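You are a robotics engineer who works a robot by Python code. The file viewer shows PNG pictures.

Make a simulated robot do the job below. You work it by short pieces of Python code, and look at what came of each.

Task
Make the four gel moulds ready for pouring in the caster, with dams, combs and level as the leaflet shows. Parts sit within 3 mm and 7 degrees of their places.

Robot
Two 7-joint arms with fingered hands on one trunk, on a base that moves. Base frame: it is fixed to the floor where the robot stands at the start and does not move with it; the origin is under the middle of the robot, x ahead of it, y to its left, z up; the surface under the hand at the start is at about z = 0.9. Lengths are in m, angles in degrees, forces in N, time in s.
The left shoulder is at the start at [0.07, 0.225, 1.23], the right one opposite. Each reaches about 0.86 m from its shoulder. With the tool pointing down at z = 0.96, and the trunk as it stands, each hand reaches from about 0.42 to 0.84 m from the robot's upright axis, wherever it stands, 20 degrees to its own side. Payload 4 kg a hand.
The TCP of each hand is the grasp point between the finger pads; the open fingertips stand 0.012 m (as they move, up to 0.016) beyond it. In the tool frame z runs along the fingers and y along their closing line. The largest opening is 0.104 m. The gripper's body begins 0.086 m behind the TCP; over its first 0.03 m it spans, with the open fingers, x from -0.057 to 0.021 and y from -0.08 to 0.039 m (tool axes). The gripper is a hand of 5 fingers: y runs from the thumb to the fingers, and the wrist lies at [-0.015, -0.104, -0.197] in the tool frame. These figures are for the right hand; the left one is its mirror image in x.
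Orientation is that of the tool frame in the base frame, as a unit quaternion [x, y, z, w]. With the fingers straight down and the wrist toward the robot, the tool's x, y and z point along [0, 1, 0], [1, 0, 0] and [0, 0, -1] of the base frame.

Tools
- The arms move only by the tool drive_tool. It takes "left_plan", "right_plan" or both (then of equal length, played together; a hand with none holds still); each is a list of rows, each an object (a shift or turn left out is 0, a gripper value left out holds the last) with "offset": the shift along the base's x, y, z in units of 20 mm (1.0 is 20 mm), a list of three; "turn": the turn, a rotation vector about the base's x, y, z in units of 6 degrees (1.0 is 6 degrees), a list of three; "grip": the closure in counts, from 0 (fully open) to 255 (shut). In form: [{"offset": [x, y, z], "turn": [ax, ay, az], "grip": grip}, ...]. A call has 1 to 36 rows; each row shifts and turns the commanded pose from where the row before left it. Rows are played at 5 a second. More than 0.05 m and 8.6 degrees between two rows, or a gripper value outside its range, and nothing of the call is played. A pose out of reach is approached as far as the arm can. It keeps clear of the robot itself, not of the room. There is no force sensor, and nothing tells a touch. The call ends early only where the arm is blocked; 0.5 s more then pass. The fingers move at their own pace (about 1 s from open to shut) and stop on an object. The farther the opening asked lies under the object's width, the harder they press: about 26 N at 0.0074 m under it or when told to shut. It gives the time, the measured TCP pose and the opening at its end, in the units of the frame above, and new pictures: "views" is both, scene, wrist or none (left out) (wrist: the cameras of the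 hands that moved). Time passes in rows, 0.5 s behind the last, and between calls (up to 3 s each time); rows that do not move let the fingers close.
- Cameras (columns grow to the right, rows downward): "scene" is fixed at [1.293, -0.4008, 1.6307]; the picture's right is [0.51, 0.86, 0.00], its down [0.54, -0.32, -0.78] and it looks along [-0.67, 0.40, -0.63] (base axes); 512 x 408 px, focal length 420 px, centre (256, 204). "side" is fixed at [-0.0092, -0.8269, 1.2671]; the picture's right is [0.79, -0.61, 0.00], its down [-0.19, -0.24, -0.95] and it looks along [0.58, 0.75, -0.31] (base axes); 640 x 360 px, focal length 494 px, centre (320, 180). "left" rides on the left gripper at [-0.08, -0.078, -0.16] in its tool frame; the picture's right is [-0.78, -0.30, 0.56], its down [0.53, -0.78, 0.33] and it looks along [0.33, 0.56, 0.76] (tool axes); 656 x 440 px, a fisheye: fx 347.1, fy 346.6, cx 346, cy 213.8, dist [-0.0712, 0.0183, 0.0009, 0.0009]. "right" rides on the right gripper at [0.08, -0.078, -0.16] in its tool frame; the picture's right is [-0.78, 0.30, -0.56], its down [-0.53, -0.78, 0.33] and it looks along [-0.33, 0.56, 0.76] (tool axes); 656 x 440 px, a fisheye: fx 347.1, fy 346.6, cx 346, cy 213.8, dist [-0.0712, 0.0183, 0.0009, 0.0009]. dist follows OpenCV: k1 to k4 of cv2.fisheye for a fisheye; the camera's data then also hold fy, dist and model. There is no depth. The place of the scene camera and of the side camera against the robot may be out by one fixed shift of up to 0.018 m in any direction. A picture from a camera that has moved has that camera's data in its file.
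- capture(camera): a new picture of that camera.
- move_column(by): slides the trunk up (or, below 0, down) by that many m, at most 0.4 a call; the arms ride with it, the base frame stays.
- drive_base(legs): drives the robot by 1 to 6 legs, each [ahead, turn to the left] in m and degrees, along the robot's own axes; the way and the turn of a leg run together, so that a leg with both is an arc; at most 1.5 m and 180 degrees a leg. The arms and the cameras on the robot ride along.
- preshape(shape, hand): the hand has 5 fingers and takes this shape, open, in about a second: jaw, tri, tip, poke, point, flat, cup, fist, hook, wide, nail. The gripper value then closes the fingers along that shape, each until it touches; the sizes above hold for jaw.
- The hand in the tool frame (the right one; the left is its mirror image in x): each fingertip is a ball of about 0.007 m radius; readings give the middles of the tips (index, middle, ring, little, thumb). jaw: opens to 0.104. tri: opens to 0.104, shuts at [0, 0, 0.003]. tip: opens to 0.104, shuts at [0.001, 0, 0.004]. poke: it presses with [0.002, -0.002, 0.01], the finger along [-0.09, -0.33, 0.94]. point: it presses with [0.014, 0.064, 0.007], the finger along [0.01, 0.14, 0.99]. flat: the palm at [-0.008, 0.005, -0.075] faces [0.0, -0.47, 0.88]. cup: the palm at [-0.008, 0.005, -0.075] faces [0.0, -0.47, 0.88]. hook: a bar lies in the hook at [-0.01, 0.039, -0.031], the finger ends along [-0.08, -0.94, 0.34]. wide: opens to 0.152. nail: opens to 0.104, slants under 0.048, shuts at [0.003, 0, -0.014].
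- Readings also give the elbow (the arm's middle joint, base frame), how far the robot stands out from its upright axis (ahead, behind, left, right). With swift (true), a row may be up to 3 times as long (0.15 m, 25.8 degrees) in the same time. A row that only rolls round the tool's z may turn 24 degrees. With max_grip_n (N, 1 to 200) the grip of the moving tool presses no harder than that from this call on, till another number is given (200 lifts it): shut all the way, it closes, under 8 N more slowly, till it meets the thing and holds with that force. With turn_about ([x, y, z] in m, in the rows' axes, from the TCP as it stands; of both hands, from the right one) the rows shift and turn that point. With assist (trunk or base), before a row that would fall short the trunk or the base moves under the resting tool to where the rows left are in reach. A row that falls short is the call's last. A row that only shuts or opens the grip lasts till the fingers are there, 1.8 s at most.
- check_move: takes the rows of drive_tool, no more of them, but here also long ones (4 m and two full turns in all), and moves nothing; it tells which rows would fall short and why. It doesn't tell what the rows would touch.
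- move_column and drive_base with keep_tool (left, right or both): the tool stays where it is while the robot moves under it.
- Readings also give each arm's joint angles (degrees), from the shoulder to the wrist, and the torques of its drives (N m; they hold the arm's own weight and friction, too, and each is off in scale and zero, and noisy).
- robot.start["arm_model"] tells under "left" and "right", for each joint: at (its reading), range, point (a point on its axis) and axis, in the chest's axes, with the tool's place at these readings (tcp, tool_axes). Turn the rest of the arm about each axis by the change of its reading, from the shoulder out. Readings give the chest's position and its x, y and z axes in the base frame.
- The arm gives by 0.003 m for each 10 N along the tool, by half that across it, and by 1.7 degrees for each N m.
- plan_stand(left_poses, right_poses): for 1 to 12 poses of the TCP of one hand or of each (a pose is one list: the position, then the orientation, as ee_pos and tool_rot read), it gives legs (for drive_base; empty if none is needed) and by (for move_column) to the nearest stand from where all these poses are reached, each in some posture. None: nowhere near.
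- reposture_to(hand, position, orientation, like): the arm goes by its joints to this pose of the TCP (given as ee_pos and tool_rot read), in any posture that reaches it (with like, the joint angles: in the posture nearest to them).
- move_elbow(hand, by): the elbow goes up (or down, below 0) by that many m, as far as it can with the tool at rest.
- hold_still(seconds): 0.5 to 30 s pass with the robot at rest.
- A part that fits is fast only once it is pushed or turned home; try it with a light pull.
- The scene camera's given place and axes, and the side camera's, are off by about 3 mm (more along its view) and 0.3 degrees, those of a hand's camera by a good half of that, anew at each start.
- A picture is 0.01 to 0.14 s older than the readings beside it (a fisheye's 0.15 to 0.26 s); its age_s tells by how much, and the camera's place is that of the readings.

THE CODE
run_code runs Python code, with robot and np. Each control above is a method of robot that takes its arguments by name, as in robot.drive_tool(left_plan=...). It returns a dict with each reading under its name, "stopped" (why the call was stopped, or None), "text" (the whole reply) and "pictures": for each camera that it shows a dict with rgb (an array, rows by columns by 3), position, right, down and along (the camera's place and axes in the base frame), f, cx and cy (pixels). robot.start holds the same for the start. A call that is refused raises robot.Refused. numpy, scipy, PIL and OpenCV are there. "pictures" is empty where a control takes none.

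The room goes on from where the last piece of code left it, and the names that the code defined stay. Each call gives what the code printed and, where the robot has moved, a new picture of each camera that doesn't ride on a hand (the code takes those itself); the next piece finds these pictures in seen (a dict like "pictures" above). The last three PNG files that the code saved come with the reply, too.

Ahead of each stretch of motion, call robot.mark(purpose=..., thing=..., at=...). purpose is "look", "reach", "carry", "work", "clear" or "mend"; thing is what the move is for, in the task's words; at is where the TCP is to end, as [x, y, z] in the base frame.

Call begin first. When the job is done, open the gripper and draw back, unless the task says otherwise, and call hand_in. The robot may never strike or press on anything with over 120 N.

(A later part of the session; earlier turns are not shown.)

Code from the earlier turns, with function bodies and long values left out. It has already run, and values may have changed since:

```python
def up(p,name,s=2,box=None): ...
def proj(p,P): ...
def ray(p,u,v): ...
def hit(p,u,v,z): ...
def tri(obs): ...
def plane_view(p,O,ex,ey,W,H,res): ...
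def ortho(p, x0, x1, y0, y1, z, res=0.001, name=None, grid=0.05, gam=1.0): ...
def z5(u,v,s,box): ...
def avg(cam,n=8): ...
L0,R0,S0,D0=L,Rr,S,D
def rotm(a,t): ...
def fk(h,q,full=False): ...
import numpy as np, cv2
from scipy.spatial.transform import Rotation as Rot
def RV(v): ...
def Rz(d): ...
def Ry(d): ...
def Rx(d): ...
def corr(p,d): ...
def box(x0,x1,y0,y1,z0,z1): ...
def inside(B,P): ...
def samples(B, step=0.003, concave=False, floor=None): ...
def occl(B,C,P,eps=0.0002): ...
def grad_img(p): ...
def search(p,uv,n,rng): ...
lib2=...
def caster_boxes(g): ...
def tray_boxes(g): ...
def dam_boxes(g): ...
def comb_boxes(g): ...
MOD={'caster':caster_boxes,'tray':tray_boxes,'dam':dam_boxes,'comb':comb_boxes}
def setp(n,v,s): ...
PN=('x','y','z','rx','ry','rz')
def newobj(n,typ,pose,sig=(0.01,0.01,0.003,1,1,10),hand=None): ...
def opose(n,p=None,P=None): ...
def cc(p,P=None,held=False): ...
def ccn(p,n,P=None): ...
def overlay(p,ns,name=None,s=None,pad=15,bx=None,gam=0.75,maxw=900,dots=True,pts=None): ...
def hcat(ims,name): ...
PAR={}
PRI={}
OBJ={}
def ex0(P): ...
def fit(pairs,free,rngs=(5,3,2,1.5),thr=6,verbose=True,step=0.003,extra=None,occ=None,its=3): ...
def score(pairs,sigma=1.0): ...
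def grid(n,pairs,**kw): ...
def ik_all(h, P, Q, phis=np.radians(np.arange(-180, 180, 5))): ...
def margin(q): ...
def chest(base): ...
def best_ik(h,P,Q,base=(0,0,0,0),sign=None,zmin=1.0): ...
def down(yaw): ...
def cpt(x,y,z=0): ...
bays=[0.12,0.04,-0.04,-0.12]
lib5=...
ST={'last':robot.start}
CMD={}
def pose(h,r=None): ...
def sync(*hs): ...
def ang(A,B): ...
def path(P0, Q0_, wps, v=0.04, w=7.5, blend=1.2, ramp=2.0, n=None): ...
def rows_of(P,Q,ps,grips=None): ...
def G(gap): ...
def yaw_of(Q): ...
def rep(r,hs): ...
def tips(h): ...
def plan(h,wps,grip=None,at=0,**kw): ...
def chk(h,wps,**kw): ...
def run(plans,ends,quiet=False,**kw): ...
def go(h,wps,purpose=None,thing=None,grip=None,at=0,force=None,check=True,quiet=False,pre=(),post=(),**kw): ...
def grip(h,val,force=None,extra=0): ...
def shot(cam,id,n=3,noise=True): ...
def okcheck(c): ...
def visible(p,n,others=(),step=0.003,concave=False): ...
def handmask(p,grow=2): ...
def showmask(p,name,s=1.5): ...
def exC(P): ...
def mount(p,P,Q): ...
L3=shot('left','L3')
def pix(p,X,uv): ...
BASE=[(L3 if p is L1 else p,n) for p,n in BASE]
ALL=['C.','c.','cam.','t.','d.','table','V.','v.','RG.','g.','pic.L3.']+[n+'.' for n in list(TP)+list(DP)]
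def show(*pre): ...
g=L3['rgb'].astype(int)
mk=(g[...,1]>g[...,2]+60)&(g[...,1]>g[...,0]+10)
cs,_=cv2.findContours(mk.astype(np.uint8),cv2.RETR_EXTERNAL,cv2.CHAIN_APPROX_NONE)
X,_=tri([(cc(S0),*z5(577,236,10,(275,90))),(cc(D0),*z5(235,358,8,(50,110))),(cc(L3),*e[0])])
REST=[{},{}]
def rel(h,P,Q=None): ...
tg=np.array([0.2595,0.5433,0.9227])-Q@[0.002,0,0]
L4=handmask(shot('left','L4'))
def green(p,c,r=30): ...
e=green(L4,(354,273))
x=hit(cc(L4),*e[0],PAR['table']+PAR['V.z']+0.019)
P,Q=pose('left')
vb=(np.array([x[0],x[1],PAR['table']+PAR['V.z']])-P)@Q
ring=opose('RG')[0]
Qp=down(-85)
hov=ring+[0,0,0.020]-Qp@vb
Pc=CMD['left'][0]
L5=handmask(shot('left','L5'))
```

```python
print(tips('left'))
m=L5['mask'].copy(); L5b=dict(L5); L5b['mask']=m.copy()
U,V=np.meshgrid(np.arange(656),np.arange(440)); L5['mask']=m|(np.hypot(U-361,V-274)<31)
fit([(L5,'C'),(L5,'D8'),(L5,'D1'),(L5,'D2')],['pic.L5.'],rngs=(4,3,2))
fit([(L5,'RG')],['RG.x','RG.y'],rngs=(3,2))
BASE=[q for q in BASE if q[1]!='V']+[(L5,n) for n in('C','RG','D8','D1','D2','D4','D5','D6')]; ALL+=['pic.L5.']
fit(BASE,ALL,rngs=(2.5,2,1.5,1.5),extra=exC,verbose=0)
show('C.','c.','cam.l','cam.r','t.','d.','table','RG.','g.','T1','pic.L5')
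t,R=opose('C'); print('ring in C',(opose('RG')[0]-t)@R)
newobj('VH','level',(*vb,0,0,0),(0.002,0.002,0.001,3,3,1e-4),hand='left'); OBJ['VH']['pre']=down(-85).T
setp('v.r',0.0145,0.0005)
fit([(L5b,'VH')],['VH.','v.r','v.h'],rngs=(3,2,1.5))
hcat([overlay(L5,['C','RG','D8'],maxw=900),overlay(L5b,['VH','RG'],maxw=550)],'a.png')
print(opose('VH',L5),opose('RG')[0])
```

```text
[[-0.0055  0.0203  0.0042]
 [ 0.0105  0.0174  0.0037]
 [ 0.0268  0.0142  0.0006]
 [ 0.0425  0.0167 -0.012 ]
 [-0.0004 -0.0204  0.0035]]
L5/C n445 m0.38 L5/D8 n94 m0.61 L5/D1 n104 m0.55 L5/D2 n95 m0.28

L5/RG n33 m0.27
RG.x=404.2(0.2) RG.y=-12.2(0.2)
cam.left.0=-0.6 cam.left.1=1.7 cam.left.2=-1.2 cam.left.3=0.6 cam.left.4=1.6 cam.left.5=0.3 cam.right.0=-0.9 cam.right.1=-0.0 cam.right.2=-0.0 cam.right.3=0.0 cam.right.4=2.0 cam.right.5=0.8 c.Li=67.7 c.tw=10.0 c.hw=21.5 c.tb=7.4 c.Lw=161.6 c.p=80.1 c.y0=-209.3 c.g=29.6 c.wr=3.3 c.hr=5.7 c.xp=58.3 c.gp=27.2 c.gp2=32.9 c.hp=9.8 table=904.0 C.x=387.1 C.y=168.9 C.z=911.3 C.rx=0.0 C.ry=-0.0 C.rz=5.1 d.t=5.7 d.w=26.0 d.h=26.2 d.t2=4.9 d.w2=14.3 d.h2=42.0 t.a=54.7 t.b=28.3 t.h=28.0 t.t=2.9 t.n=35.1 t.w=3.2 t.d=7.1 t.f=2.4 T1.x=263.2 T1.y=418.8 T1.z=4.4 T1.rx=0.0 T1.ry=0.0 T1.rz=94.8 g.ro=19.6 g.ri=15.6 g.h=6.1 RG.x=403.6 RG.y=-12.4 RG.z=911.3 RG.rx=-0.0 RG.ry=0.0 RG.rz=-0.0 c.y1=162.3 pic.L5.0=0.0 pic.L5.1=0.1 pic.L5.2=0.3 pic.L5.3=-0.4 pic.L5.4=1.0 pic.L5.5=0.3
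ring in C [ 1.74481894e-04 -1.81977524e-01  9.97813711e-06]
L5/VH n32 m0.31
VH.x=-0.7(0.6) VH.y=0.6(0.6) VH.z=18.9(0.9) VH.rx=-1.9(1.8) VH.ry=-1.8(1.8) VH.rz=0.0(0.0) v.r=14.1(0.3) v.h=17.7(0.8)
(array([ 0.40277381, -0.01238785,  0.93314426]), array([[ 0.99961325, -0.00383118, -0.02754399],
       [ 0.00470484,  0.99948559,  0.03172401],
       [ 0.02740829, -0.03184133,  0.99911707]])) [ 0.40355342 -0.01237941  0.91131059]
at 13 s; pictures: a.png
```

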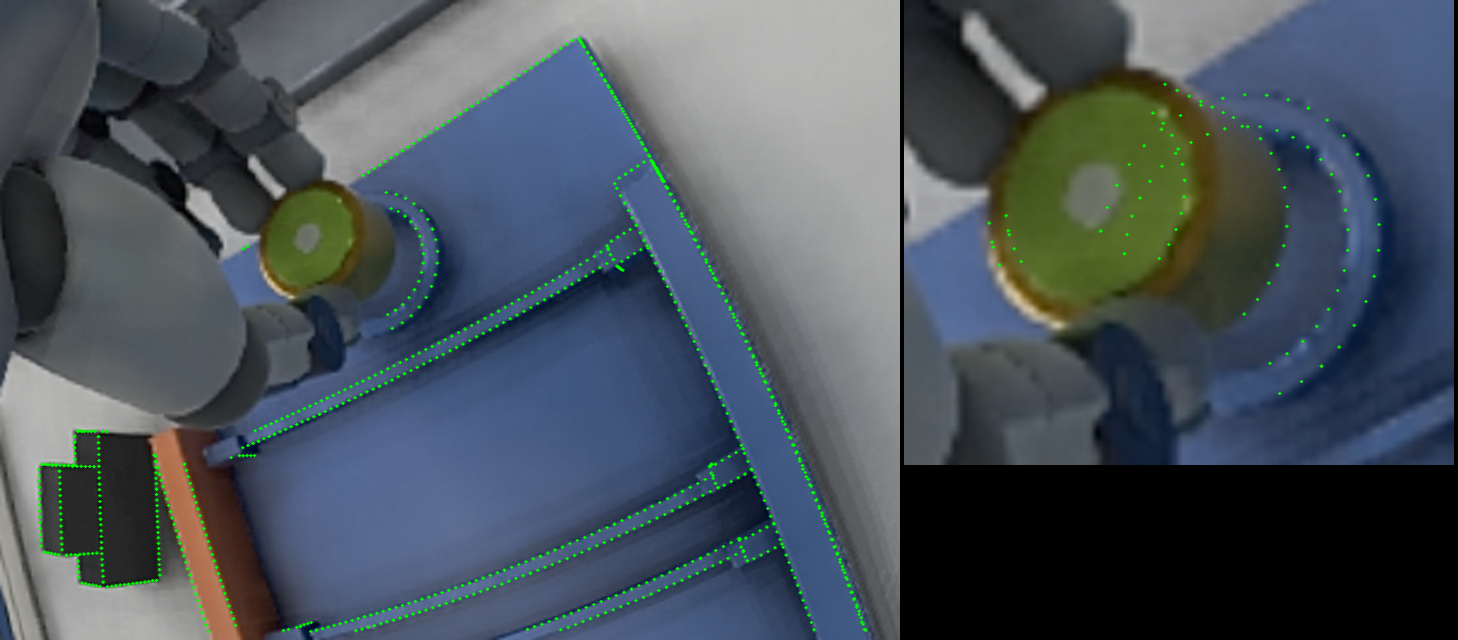

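```python
tv,_=opose('VH',L5); rg=opose('RG')[0]; P5=L5['tool']['left'][0]
Pf=P5+(rg-tv); print(Pf)
go('left',[rel('left',Pf+[0,0,0.008])],'carry','level',v=0.008,post=REST)
L6=handmask(shot('left','L6')); L6b=dict(L6); L6['mask']=L6['mask']|(np.hypot(U-361,V-274)<31)
setp('c.Lw',0.1595,0.001);setp('c.xp',0.056,0.0007)
fit([(L6,'C'),(L6,'D8'),(L6,'D1'),(L6,'D2'),(L6,'RG')],['pic.L6.'],rngs=(3,2,1.5)); show('pic.L6')
c=cc(L6); c0=cc(L6,None,True); print(opose('VH',L6)[0]+c['position']-c0['position'],rg)
hcat([overlay(L6,['C'],bx=(430,190,590,440),maxw=900),overlay(L6b,['VH','RG'],maxw=550)],'a.png')
```

```text
[ 0.40427961 -0.01179156  0.93016634]
left t=14.7 P=[ 0.4043 -0.0116  0.9365] yaw -84.7 gap 21.9 err [-0.3  0.2  1.1] mm 0.4 deg q=[21, 17, -43, 105, 50, -78, -36] elbow z 1.06
L6/C n408 m0.23 L6/D8 n99 m0.29 L6/D1 n83 m0.22 L6/D2 n105 m0.18 L6/RG n24 m0.40

pic.L6.0=-0.2 pic.L6.1=-0.9 pic.L6.2=-0.0 pic.L6.3=1.0 pic.L6.4=-0.9 pic.L6.5=-0.5
[ 0.4033     -0.01295605  0.91809793] [ 0.40355342 -0.01237941  0.91131059]
at 15 s; pictures: scene, side, a.png
```

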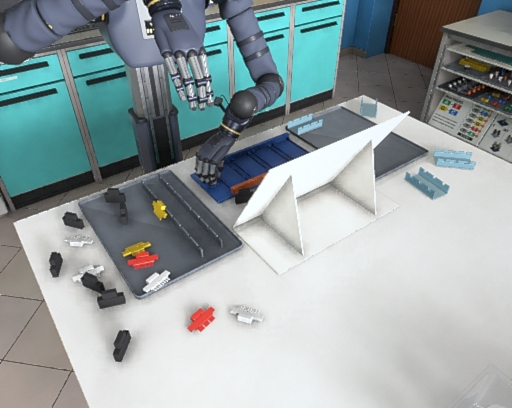

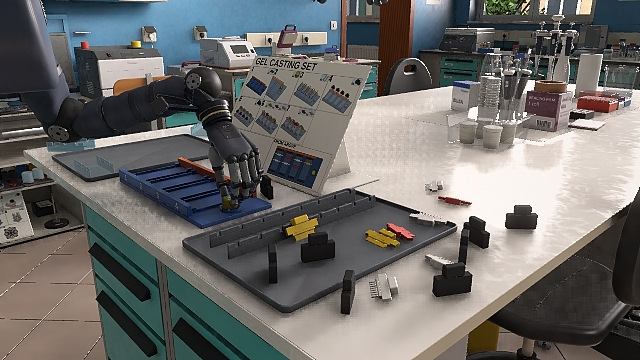

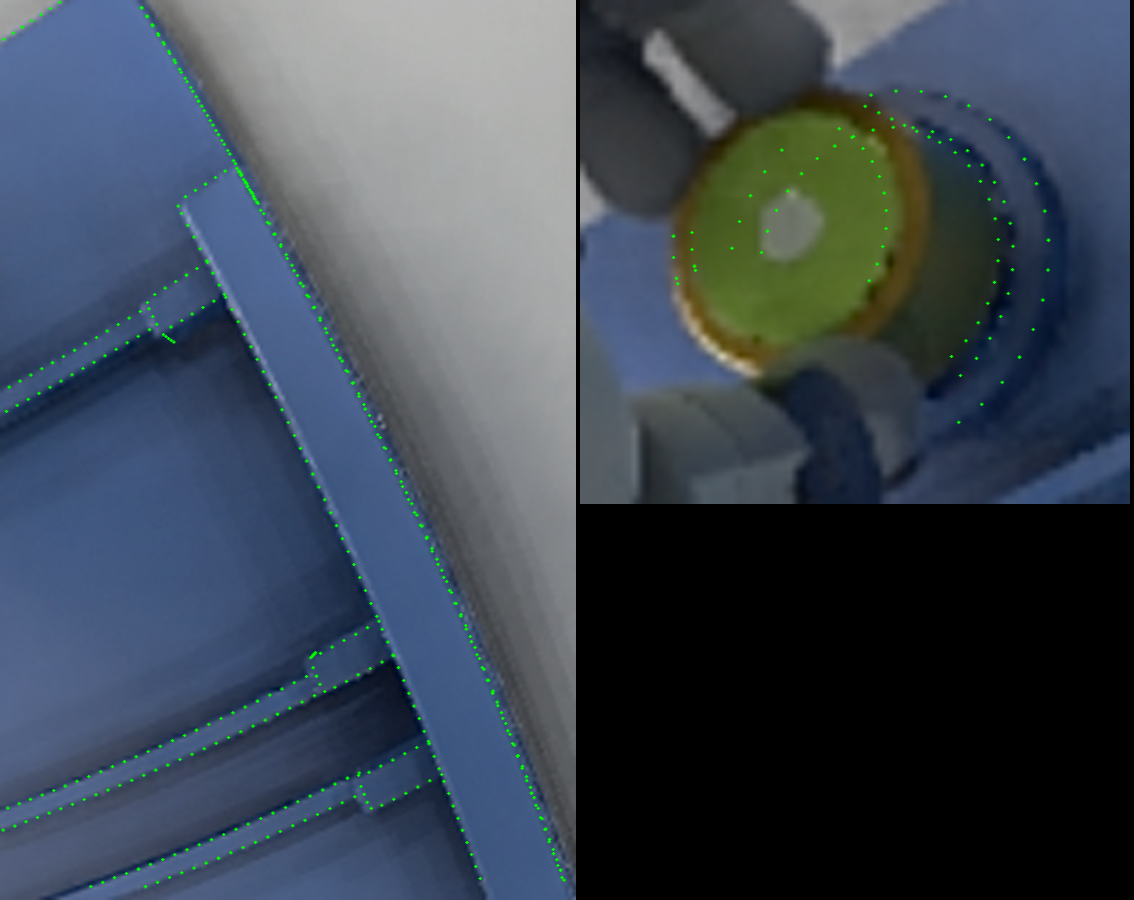

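```python
Pc=CMD['left'][0]
go('left',[(Pc+[0.0002,0.0005,-0.0068],None)],'carry','level',v=0.004,post=REST)
L7=handmask(shot('left','L7')); print(green(L6,(354,273)),green(L7,(354,273)))
up(L7,'a.png',5,(300,220,440,340))
```

```text
left t=16.0 P=[ 0.4042 -0.01    0.9318] yaw -84.6 gap 21.2 err [-0.6  1.3  3.2] mm 0.4 deg q=[21, 17, -43, 104, 50, -77, -37] elbow z 1.06
((355.99847412109375, 271.9853515625), (31.75431251525879, 39.44959259033203), 27.796388626098633) ((355.49273681640625, 272.1816101074219), (31.722929000854492, 39.62062454223633), 24.23593521118164)
at 16 s; pictures: scene, side, a.png
```

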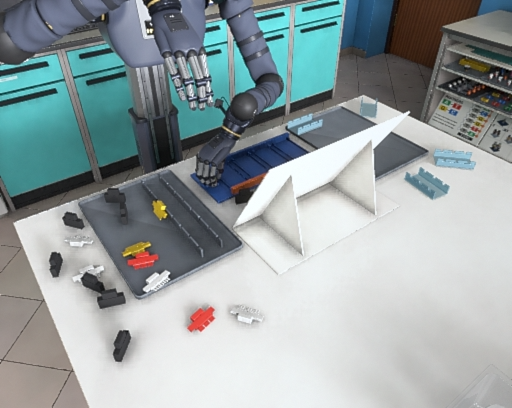

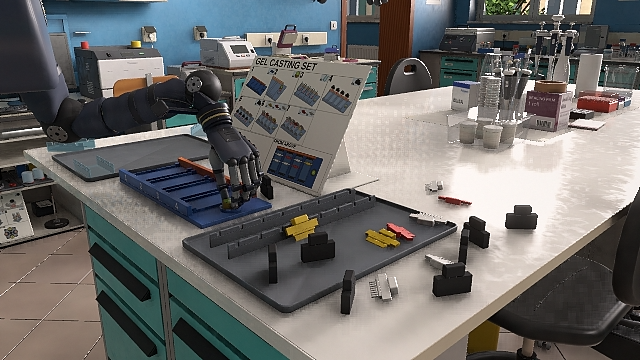

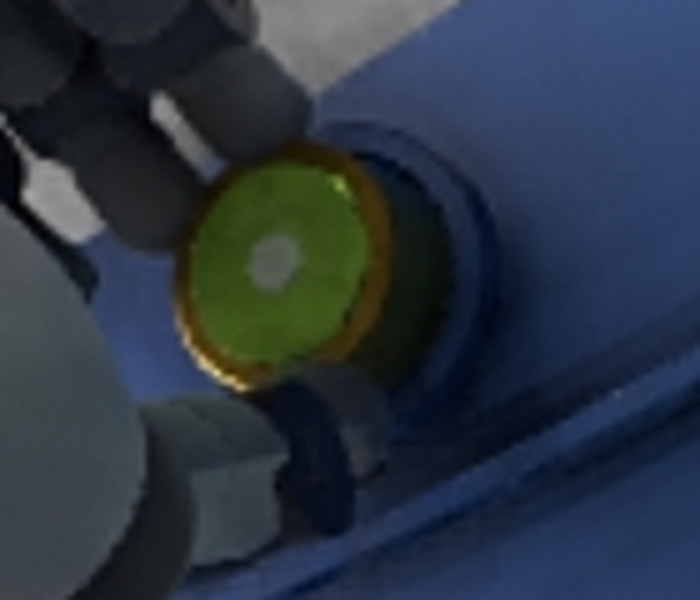

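```python
robot.mark(purpose='clear',thing='level',at=[0.404,-0.012,0.99])
t1=opose('T1')[0]; Q1=down(PAR['T1.rz']-90); Pc=CMD['left'][0]
grip('left',G(0.046))
go('left',[(Pc+[0,0,0.03],None,1.5),(Pc+[-0.01,0.04,0.075],None),(t1+[0.02,-0.05,0.11],down(-5)),(t1+[0,0,0.07],Q1,1.5)],'reach','gel mould',grip=0,at=5)
ST['last']=robot.preshape(shape='tri',hand='left'); rep(ST['last'],['left']); print(tips('left'))
L8=handmask(shot('left','L8')); showmask(L8,'a.png',2)
D2p=shot('side','D2'); up(D2p,'b.png',8,(195,180,275,230))
```

```text
left t=17.4 P=[ 0.4037 -0.0107  0.9307] yaw -84.7 gap 45.0 err [-1.1  0.6  2.1] mm 0.4 deg q=[21, 17, -43, 104, 50, -77, -37] elbow z 1.05
left t=21.5 P=[0.2631 0.4208 0.9816] yaw 4.8 gap 97.8 err [-0.1  2.   3.2] mm 0.3 deg q=[-50, 24, 42, 136, 48, -61, -4] elbow z 1.15
left t=22.5 P=[0.2631 0.4203 0.982 ] yaw 4.8 gap 96.9 err [-0.1  1.5  3.6] mm 0.2 deg q=[-50, 24, 42, 136, 48, -61, -4] elbow z 1.15
[[-0.0084  0.0566  0.0031]
 [ 0.0089  0.0588  0.0033]
 [ 0.025  -0.0069 -0.0517]
 [ 0.0361 -0.0094 -0.0563]
 [ 0.0002 -0.06    0.001 ]]
at 24 s; pictures: scene, side, a.png, b.png
```

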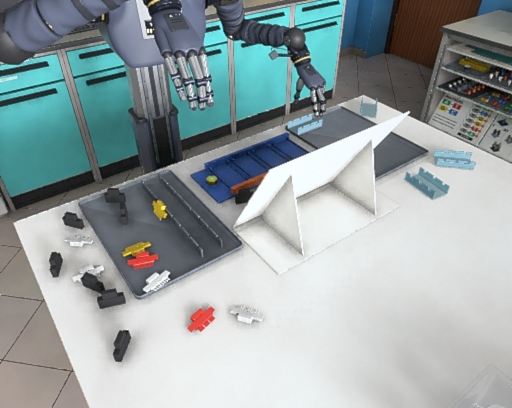

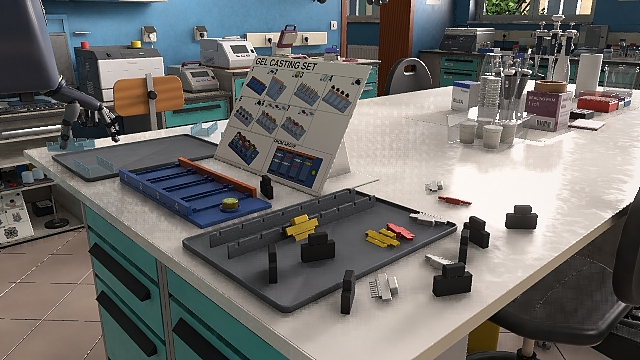

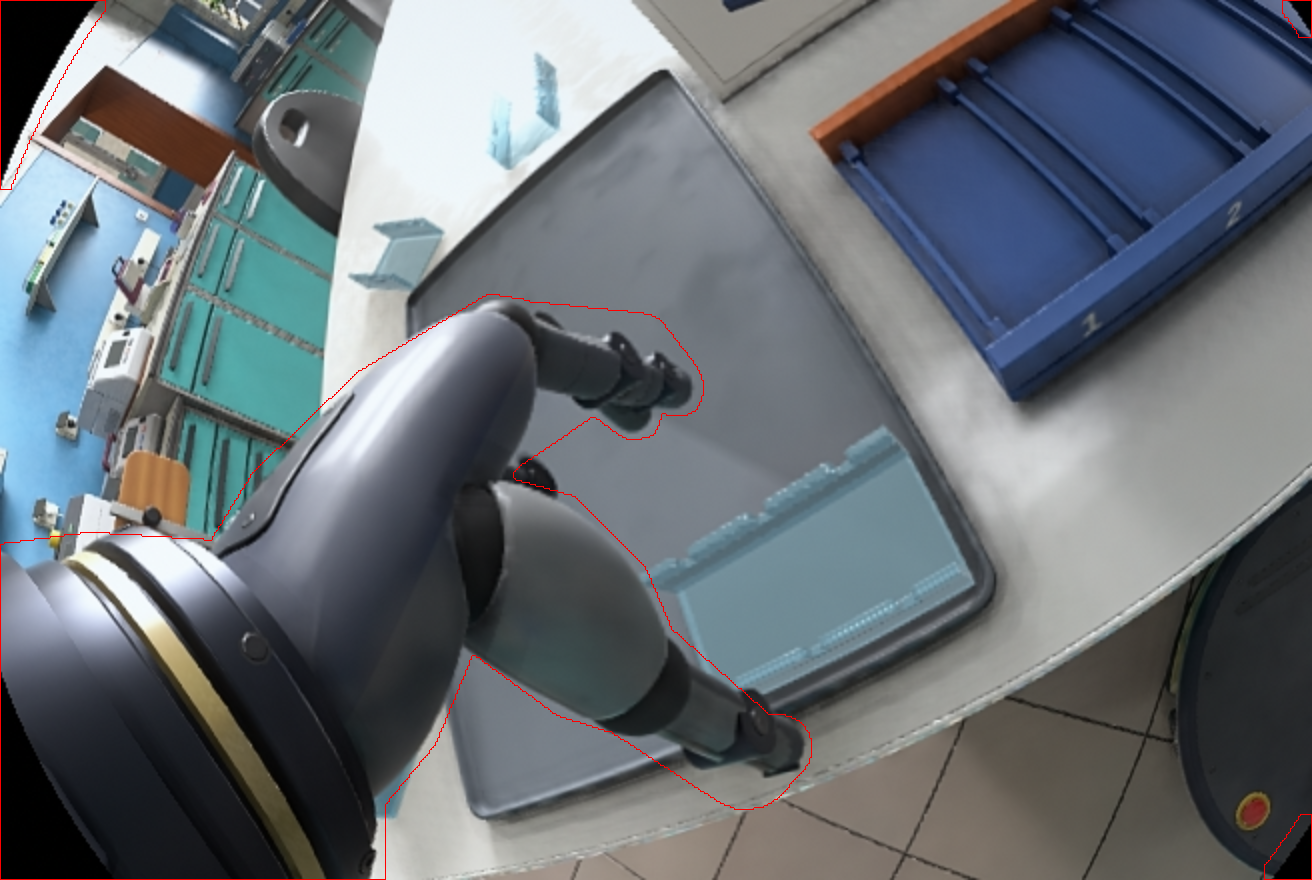

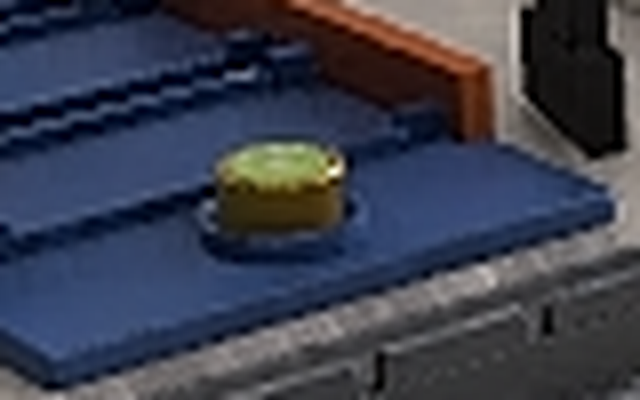

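```python
setp('c.Lw',0.160,0.0003);setp('c.y1',0.160,0.0005);setp('c.xp',0.056,0.0004)
fit([(L8,'C')],['pic.L8.'],rngs=(4,3,2)); show('pic.L8')
fit([(L8,'T1')],['T1.x','T1.y','T1.rz'],rngs=(4,3,2))
BASE+=[(L8,'C'),(L8,'T1'),(L8,'T3'),(L8,'T4')]+[(L6,n) for n in('C','D8','D1','D2')]; ALL+=['pic.L8.','pic.L6.']
fit(BASE,ALL,rngs=(2.5,2,1.5,1.5),extra=exC,verbose=0)
show('C.','c.','cam.l','cam.r','t.','d.','table','RG.','g.','T1','pic.L8','pic.L5','pic.L6','pic.L3')
hcat([overlay(L8,['T1'],maxw=750),overlay(L8,['C'],maxw=750)],'a.png')
overlay(L8,['T1'],'b.png',maxw=1100,dots=False,gam=1.2);
```

```text
L8/C n902 m0.13

pic.L8.0=1.1 pic.L8.1=-2.0 pic.L8.2=0.4 pic.L8.3=1.4 pic.L8.4=0.9 pic.L8.5=-1.5
L8/T1 n310 m0.40
T1.x=263.8(0.1) T1.y=417.3(0.1) T1.rz=94.6(0.1)
cam.left.0=-0.2 cam.left.1=0.8 cam.left.2=-1.2 cam.left.3=0.2 cam.left.4=0.8 cam.left.5=2.5 cam.right.0=-0.5 cam.right.1=0.0 cam.right.2=0.1 cam.right.3=-1.0 cam.right.4=2.4 cam.right.5=2.1 c.Li=68.1 c.tw=10.0 c.hw=21.1 c.tb=7.6 c.Lw=160.2 c.p=80.1 c.y0=-209.4 c.g=29.7 c.wr=3.2 c.hr=6.1 c.xp=55.5 c.gp=27.0 c.gp2=33.0 c.hp=10.5 table=903.2 C.x=387.0 C.y=168.8 C.z=910.7 C.rx=0.0 C.ry=-0.0 C.rz=5.1 d.t=5.7 d.w=26.1 d.h=26.2 d.t2=4.8 d.w2=14.5 d.h2=42.1 t.a=54.9 t.b=28.5 t.h=28.3 t.t=3.1 t.n=34.5 t.w=3.4 t.d=7.2 t.f=2.3 T1.x=263.2 T1.y=417.8 T1.z=4.4 T1.rx=0.0 T1.ry=0.0 T1.rz=94.7 g.ro=19.6 g.ri=15.6 g.h=5.8 RG.x=403.3 RG.y=-12.6 RG.z=910.7 RG.rx=-0.0 RG.ry=0.0 RG.rz=-0.0 pic.L3.0=-0.3 pic.L3.1=0.2 pic.L3.2=-0.1 pic.L3.3=0.5 pic.L3.4=-0.9 pic.L3.5=0.1 c.y1=160.3 pic.L5.0=0.3 pic.L5.1=0.5 pic.L5.2=0.3 pic.L5.3=-0.7 pic.L5.4=1.6 pic.L5.5=0.2 pic.L6.0=0.1 pic.L6.1=-0.5 pic.L6.2=-0.0 pic.L6.3=0.6 pic.L6.4=-0.2 pic.L6.5=-0.6 pic.L8.0=0.8 pic.L8.1=-0.8 pic.L8.2=-0.6 pic.L8.3=0.6 pic.L8.4=0.4 pic.L8.5=-1.8
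at 24 s; pictures: a.png, b.png
```

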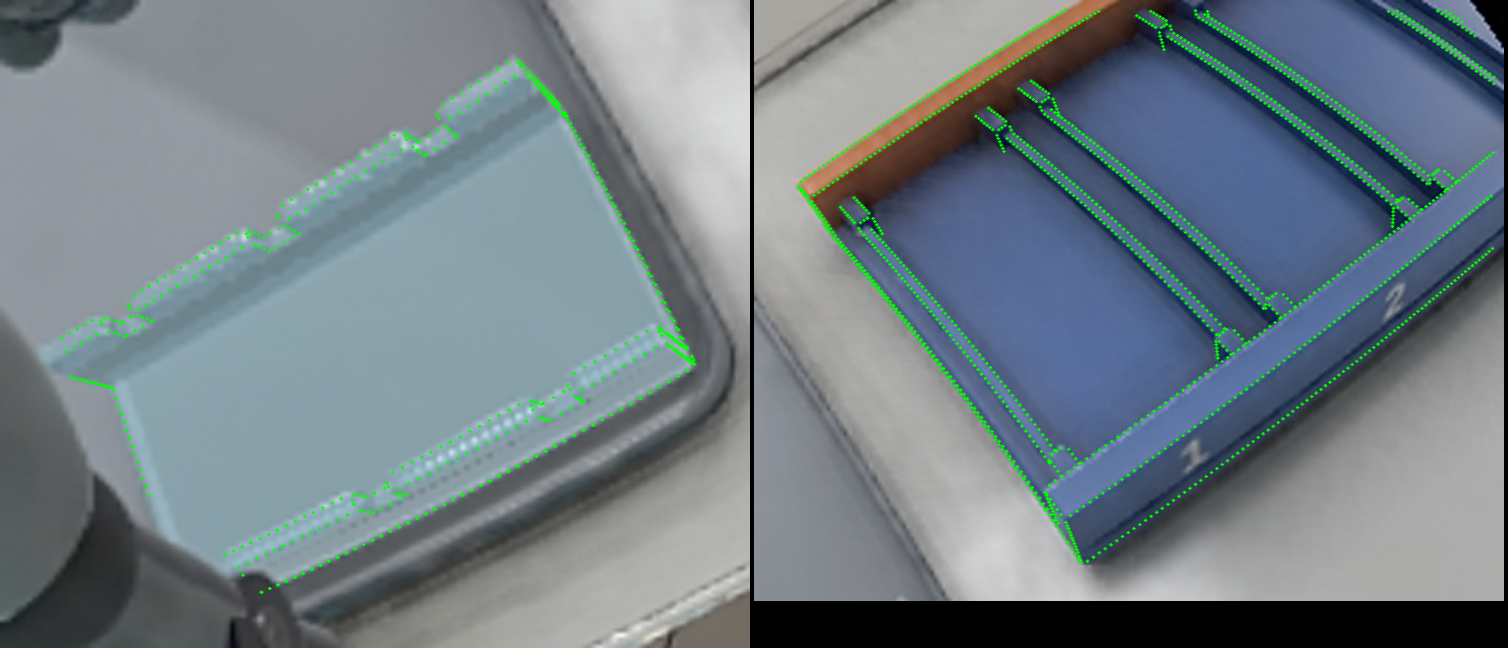

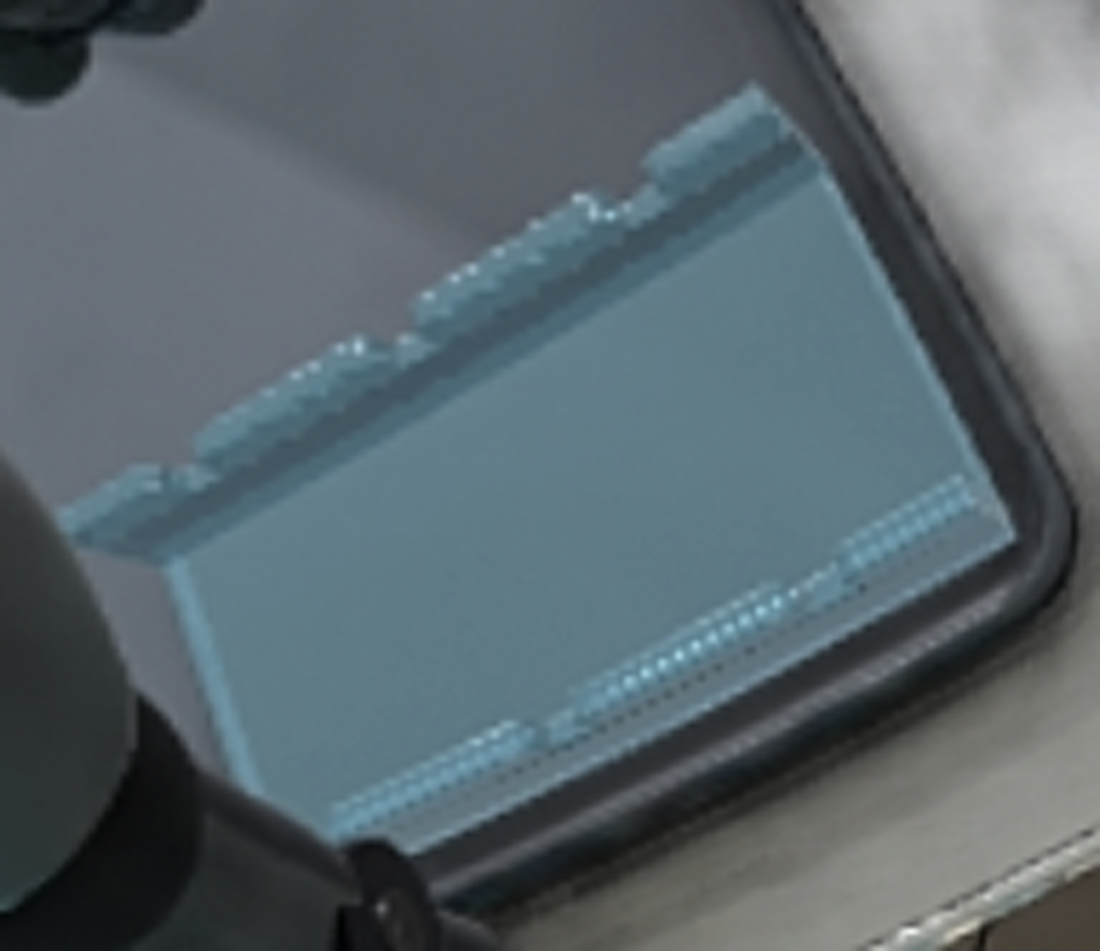

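```python
exec(lib5.split("def shot")[1].join(["def shot",""]).replace("0.0004 if i<3 else 0.001","0.0007 if i<3 else 0.0015"))
for k in list(PRI):
    if k.startswith('pic.'): PRI[k]=(0,0.0007 if int(k[-1])<3 else 0.0015)
def true_tool(p,h):
    # tool pose as the picture's fit has it
    c=cc(p);c0=cc(p,None,True); M=np.array([c['right'],c['down'],c['along']]).T; M0=np.array([c0['right'],c0['down'],c0['along']]).T
    Rd=M@M0.T; P,Q=p['tool'][h]; return c['position']+Rd@(P-c0['position']),Rd@Q
def relp(p,h,P,Q=None):
    # command that brings the tool, as seen in picture p (taken at the present pose), to P,Q
    Pm,Qm=true_tool(p,h); Pc,Qc=CMD[h]
    Qr=Rot.from_matrix(Qm).as_matrix()
    return (Pc+np.asarray(P)-Pm, Qc if Q is None else Rot.from_matrix(Q@Qr.T@Qc).as_matrix())
t1=opose('T1')[0]; tg=t1+[0,0,0.028-0.011+0.0035]; print(tg,true_tool(L8,'left')[0])
go('left',[relp(L8,'left',tg,down(PAR['T1.rz']-90))],'reach','gel mould',v=0.02,grip=G(0.074))
print(tips('left'))
grip('left',255,force=8,extra=2); print(tips('left'))
L9=handmask(shot('left','L9')); showmask(L9,'a.png',1.5)
```

```text
[0.26322096 0.41781614 0.92807673] [0.2633349  0.41890336 0.98224532]
left t=27.5 P=[0.2623 0.4191 0.9262] yaw 4.8 gap 74.0 err [-0.8  1.4  2. ] mm 0.2 deg q=[-48, 21, 34, 129, 42, -54, -8] elbow z 1.13
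[[-0.0088  0.0439  0.004 ]
 [ 0.0094  0.0449  0.0041]
 [ 0.0252 -0.0076 -0.0547]
 [ 0.0353 -0.0089 -0.062 ]
 [-0.0012 -0.0449  0.0039]]
left t=29.2 P=[0.2624 0.4191 0.9264] yaw 4.8 gap 52.8 err [-0.7  1.4  2.2] mm 0.2 deg q=[-48, 21, 34, 129, 42, -54, -8] elbow z 1.13
[[-0.0095  0.0317  0.004 ]
 [ 0.01    0.0321  0.0039]
 [ 0.025  -0.0065 -0.0616]
 [ 0.0357 -0.0069 -0.0675]
 [-0.0001 -0.0371  0.0028]]
at 29 s; pictures: scene, side, a.png
```

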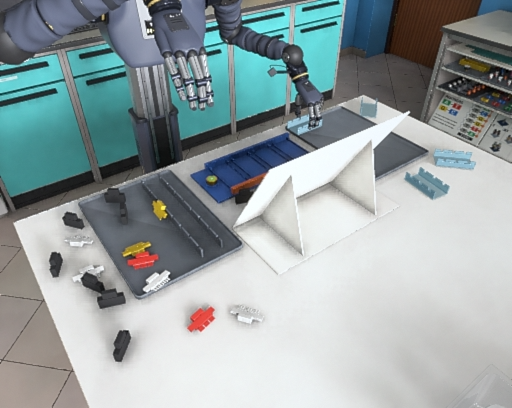

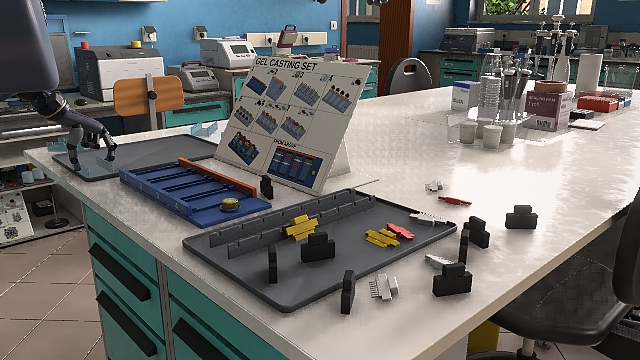

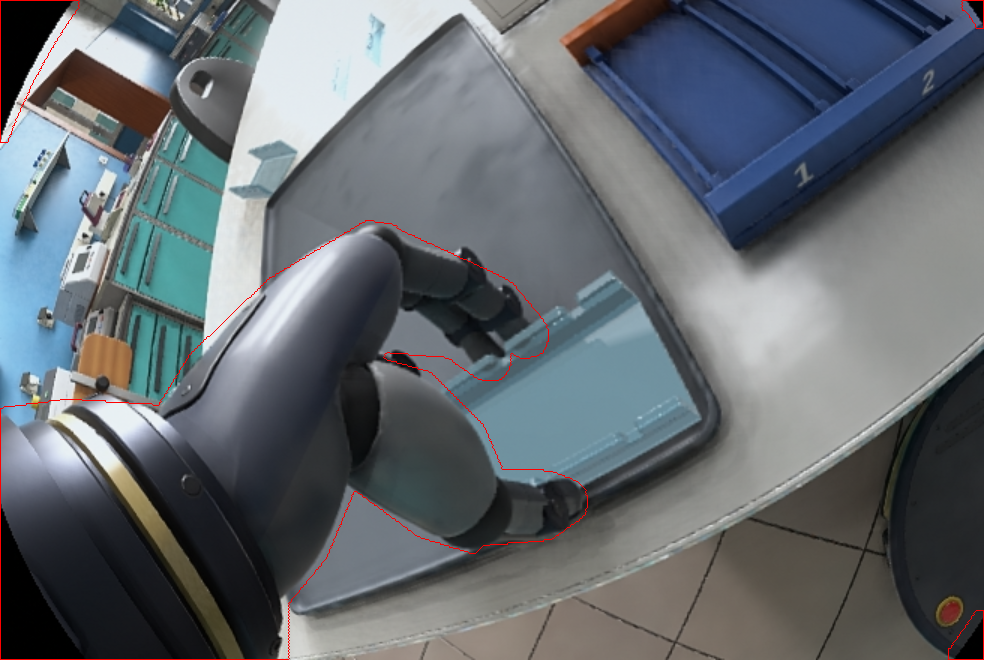

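```python
def hold(n,typ,h,p,t,R,sig=(0.003,0.003,0.0007,1.5,1.5,3)):
    P,Q=true_tool(p,h); tl=(t-P)@Q
    newobj(n,typ,(*tl,0,0,0),sig,hand=h); OBJ[n]['pre']=Rot.from_matrix(Q.T@R).as_matrix()
def world(n,p):
    P,Q=true_tool(p,OBJ[n]['hand']); t,R=opose(n); return P+Q@t,Q@R
def eul(R): return Rot.from_matrix(R).as_euler('xyz',degrees=True).round(2)
fit([(L9,'C')],['pic.L9.'],rngs=(4,3,2),verbose=0); show('pic.L9')
t,R=opose('T1'); hold('TH','tray','left',L9,t+pose('left')[1]@[0,-0.002,0],R,(0.003,0.003,0.0005,0.3,0.3,3))
fit([(L9,'TH')],['TH.'],rngs=(4,3,2,1.5)); t,R=world('TH',L9); print(t,eul(R))
overlay(L9,['TH'],'a.png',maxw=800)
tk=[('T3',opose('T3')[0]+[0,0,0.02],down(PAR['T3.rz']-90)),('T4',opose('T4')[0]+[0,0,0.02],down(PAR['T4.rz']-90))]+[('b%d'%(i+1),cpt(0,bays[i],0.02),down(-85)) for i in range(4)]
for y in (0.15,0.2,0.25,0.3):
    for th in (-40,-25,-10,5):
        print(y,th,[[best_ik('left',P_,Q_,(-0.089*y,y,th,dz))[0] for n,P_,Q_ in tk] for dz in (0.0,0.1)])
```

```text
pic.L9.0=0.5 pic.L9.1=-0.3 pic.L9.2=-2.8 pic.L9.3=2.6 pic.L9.4=-0.6 pic.L9.5=0.5
L9/TH n184 m0.27
TH.x=0.4(0.1) TH.y=-1.4(0.2) TH.z=21.5(0.3) TH.rx=-0.1(0.2) TH.ry=-0.1(0.2) TH.rz=0.2(0.2)
[0.26015545 0.41778077 0.90695904] [-0.14 -0.14 94.89]
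0.15 -40 [[-99, -99, 3, -1, 0, 7], [-99, -99, 14, 11, 12, 17]]
0.15 -25 [[-99, -99, 6, 6, 10, 18], [-99, -99, 17, 16, 20, 27]]
0.15 -10 [[-99, -99, 14, 16, 21, 30], [-99, -99, 24, 25, 30, 39]]
0.15 5 [[-99, -99, 25, 28, 34, 36], [-99, -99, 34, 37, 43, 34]]
0.2 -40 [[33, -99, 0, -1, 4, 13], [-99, -99, 11, 11, 15, 22]]
0.2 -25 [[35, -99, 5, 8, 14, 25], [-99, -99, 16, 18, 24, 34]]
0.2 -10 [[14, -99, 15, 19, 27, 38], [-99, -99, 24, 28, 36, 44]]
0.2 5 [[-99, -99, 27, 32, 40, 27], [-99, -99, 35, 40, 39, 26]]
0.25 -40 [[45, 32, -1, 2, 9, 20], [36, -99, 10, 13, 19, 29]]
0.25 -25 [[50, -99, 6, 11, 20, 32], [35, -99, 17, 21, 30, 41]]
0.25 -10 [[37, -99, 17, 23, 33, 37], [-99, -99, 26, 32, 42, 35]]
0.25 5 [[-99, -99, 29, 36, 32, 18], [-99, -99, 38, 44, 31, 17]]
0.3 -40 [[43, 38, 0, 6, 15, 28], [51, 19, 11, 16, 25, 37]]
0.3 -25 [[56, 21, 9, 17, 28, 41], [48, -99, 19, 26, 36, 46]]
0.3 -10 [[48, -99, 20, 29, 41, 28], [32, -99, 30, 38, 41, 27]]
0.3 5 [[9, -99, 33, 37, 23, 9], [-99, -99, 42, 36, 22, 7]]
at 29 s; pictures: a.png
```

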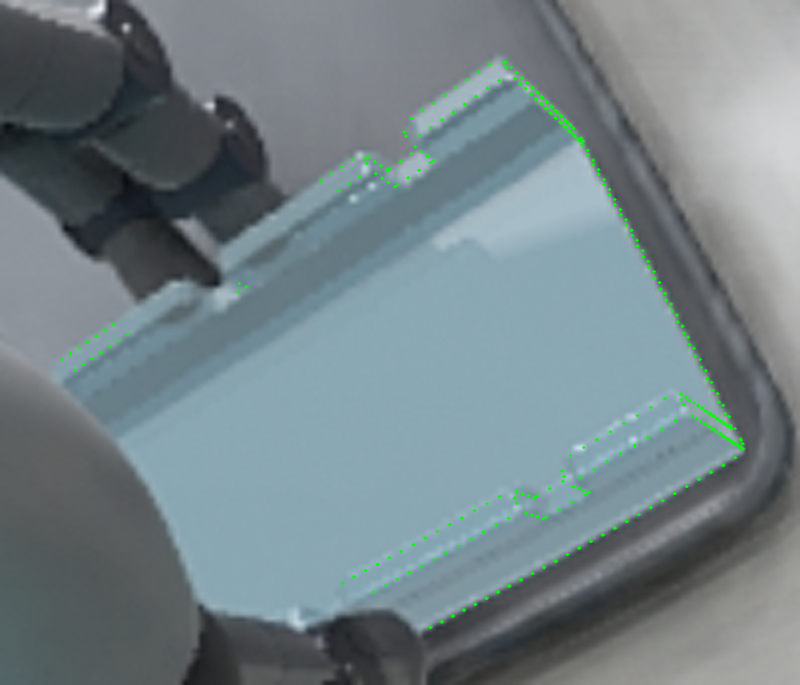

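```python
def tool_for(n,t,R):
    tl,Rl=opose(n); Q=R@Rl.T; return t-Q@tl,Rot.from_matrix(Q).as_matrix()
def RC(): return opose('C')[1]
OFF={'left':np.array([0,0,0.002]),'right':np.zeros(3)}
Ph,Qh=tool_for('TH',cpt(0,bays[0],0.017),RC()); print(Ph,yaw_of(Qh)); Ph=Ph-OFF['left']
Pc,Qc=CMD['left']
go('left',[(Pc+[0,0,0.02],None,2),(Pc+[0.01,-0.005,0.065],None),(Ph+[0,0,0.04],Qh),(Ph,Qh,2)],'carry','gel mould',post=REST)
L10=handmask(shot('left','L10')); up(L10,'a.png',2); print(tips('left'))
```

```text
[0.37605932 0.28687852 0.94921684] -85.14102644336677
left t=33.6 P=[0.3748 0.2878 0.9496] yaw -85.0 gap 52.3 err [-1.3  0.9  2.4] mm 0.3 deg q=[0, 56, -13, 108, 87, -74, -68] elbow z 1.16
[[-0.0095  0.0317  0.004 ]
 [ 0.01    0.0321  0.0039]
 [ 0.0246 -0.0045 -0.0654]
 [ 0.037  -0.0061 -0.0698]
 [ 0.0001 -0.0356  0.0024]]
at 34 s; pictures: scene, side, a.png
```

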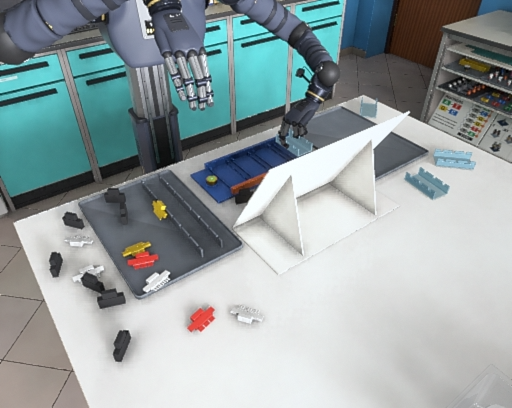

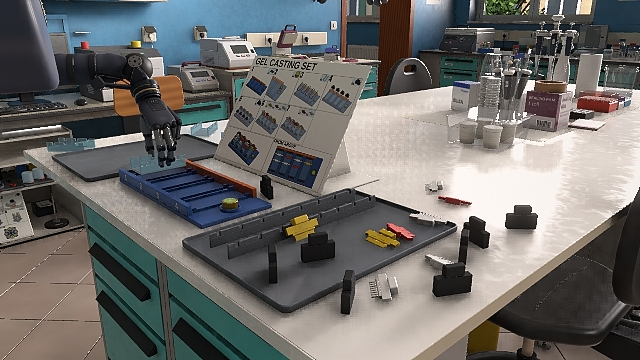

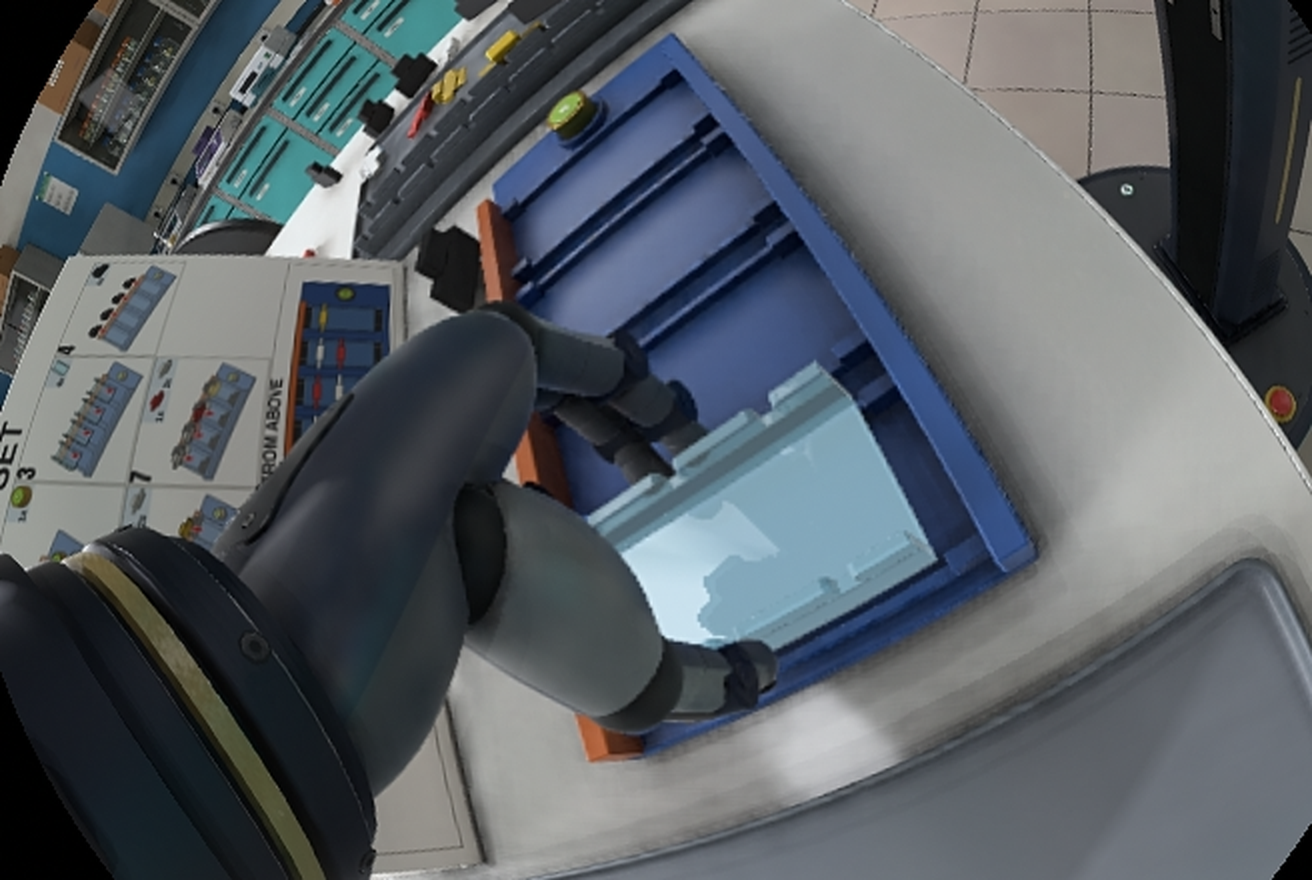

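```python
def inC(t,R):
    c,Rc=opose('C'); return ((t-c)@Rc*1000).round(1),eul(Rc.T@R)
def reprior(n,sig):
    for k,s in zip(PN,sig): setp(n+'.'+k,PAR[n+'.'+k],s)
reprior('TH',(0.002,0.002,0.0006,1.5,1.5,2))
fit([(L10,'TH')],['TH.'],rngs=(3,2,1.5))
fit([(L10,'C'),(L10,'D8')],['pic.L10.'],rngs=(4,3,2,1.5),occ=['TH']); show('pic.L10'); print(inC(*world('TH',L10)))
BASE+=[(L9,'C'),(L10,'C'),(L10,'D8'),(L10,'TH')]; ALL+=['pic.L9.','pic.L10.']
fit(BASE,ALL+['TH.'],rngs=(2,1.5),extra=exC,verbose=0)
show('C.','c.','cam.l','t.','table','pic.L9','pic.L10','TH'); print(inC(*world('TH',L10)))
overlay(L10,['TH','C'],'a.png',maxw=1100);
```

```text
L10/TH n187 m0.31
TH.x=1.9(0.1) TH.y=-1.4(0.2) TH.z=21.0(0.4) TH.rx=-1.2(0.3) TH.ry=-0.9(0.4) TH.rz=-0.1(0.2)
L10/C n1032 m0.29 L10/D8 n78 m0.22

pic.L10.0=-0.3 pic.L10.1=0.5 pic.L10.2=0.5 pic.L10.3=-0.6 pic.L10.4=2.6 pic.L10.5=-0.3
(array([  0.4, 121.4,  17.2]), array([-0.79, -0.44, -0.16]))
cam.left.0=-0.1 cam.left.1=1.2 cam.left.2=-0.8 cam.left.3=1.1 cam.left.4=1.5 cam.left.5=2.6 c.Li=68.1 c.tw=10.1 c.hw=21.0 c.tb=7.4 c.Lw=160.1 c.p=80.1 c.y0=-209.5 c.g=29.7 c.wr=3.3 c.hr=6.2 c.xp=55.5 c.gp=27.0 c.gp2=33.0 c.hp=10.3 table=902.6 C.x=387.0 C.y=168.8 C.z=910.0 C.rx=-0.0 C.ry=-0.0 C.rz=5.0 t.a=54.9 t.b=28.7 t.h=27.8 t.t=3.4 t.n=34.5 t.w=3.4 t.d=7.6 t.f=2.1 c.y1=160.3 pic.L9.0=0.5 pic.L9.1=-0.8 pic.L9.2=-2.1 pic.L9.3=2.3 pic.L9.4=-0.4 pic.L9.5=0.1 TH.x=1.9 TH.y=-1.4 TH.z=21.2 TH.rx=-1.1 TH.ry=-0.5 TH.rz=-0.2 pic.L10.0=-0.1 pic.L10.1=0.4 pic.L10.2=0.6 pic.L10.3=-0.7 pic.L10.4=2.4 pic.L10.5=-0.3
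(array([  0.4, 121.4,  17.6]), array([-0.63, -0.05, -0.23]))
at 34 s; pictures: a.png
```

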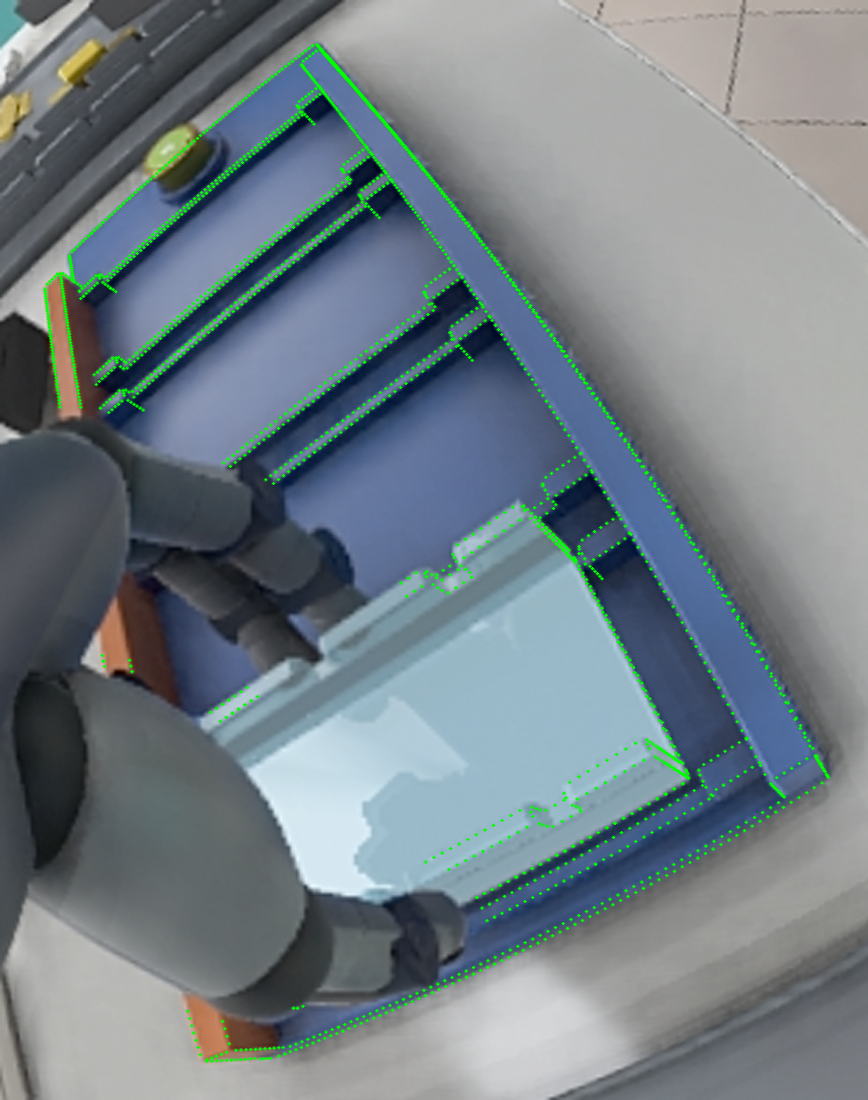

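```python
NP=[10]
def snap(h,n=3):
    NP[0]+=1; return handmask(shot(h,h[0].upper()+str(NP[0]),n))
def measure(n,sig=(0.001,0.001,0.0005,1,1,1),ref=('C',),rng=(3,2,1.5),occ=()):
    h=OBJ[n]['hand']; p=snap(h); reprior(n,sig)
    fit([(p,n)],[n+'.'],rngs=rng,verbose=0)
    fit([(p,r) for r in ref],['pic.%s.'%p['id']],rngs=(4,3,2,1.5),occ=[n]+list(occ),verbose=0)
    print(p['id'],'in C',*inC(*world(n,p)),'| in hand',(opose(n)[0]*1000).round(1),[round(PAR[n+'.'+k],1) for k in PN[3:]],'| pic',[round(PAR['pic.%s.%d'%(p['id'],i)]*1000,1) for i in range(6)])
    return p
def aim(n,p,xyz,R=None,rot=True):
    h=OBJ[n]['hand']; t,Rw=world(n,p); R=(RC() if R is None else R) if rot else Rw
    P,Q=tool_for(n,cpt(*xyz),R); return relp(p,h,P,Q)
bays=[0.1201,0.04,-0.04,-0.1201]
go('left',[aim('TH',L10,(0,bays[0],0.012),rot=False)],'carry','gel mould',v=0.005,post=REST)
p=measure('TH')
```

```text
left t=34.7 P=[0.3767 0.286  0.9428] yaw -85.0 gap 52.3 err [0.9 0.4 1.2] mm 0.3 deg q=[0, 55, -14, 108, 87, -73, -68] elbow z 1.16
L11 in C [  0.3 120.1  11.8] [-0.64  0.04 -0.21] | in hand [ 0.5 -1.8 21.1] [-0.9, -0.3, -0.1] | pic [0.2, 0.5, -0.5, 1.0, 0.9, 0.1]
at 35 s; pictures: scene, side
```

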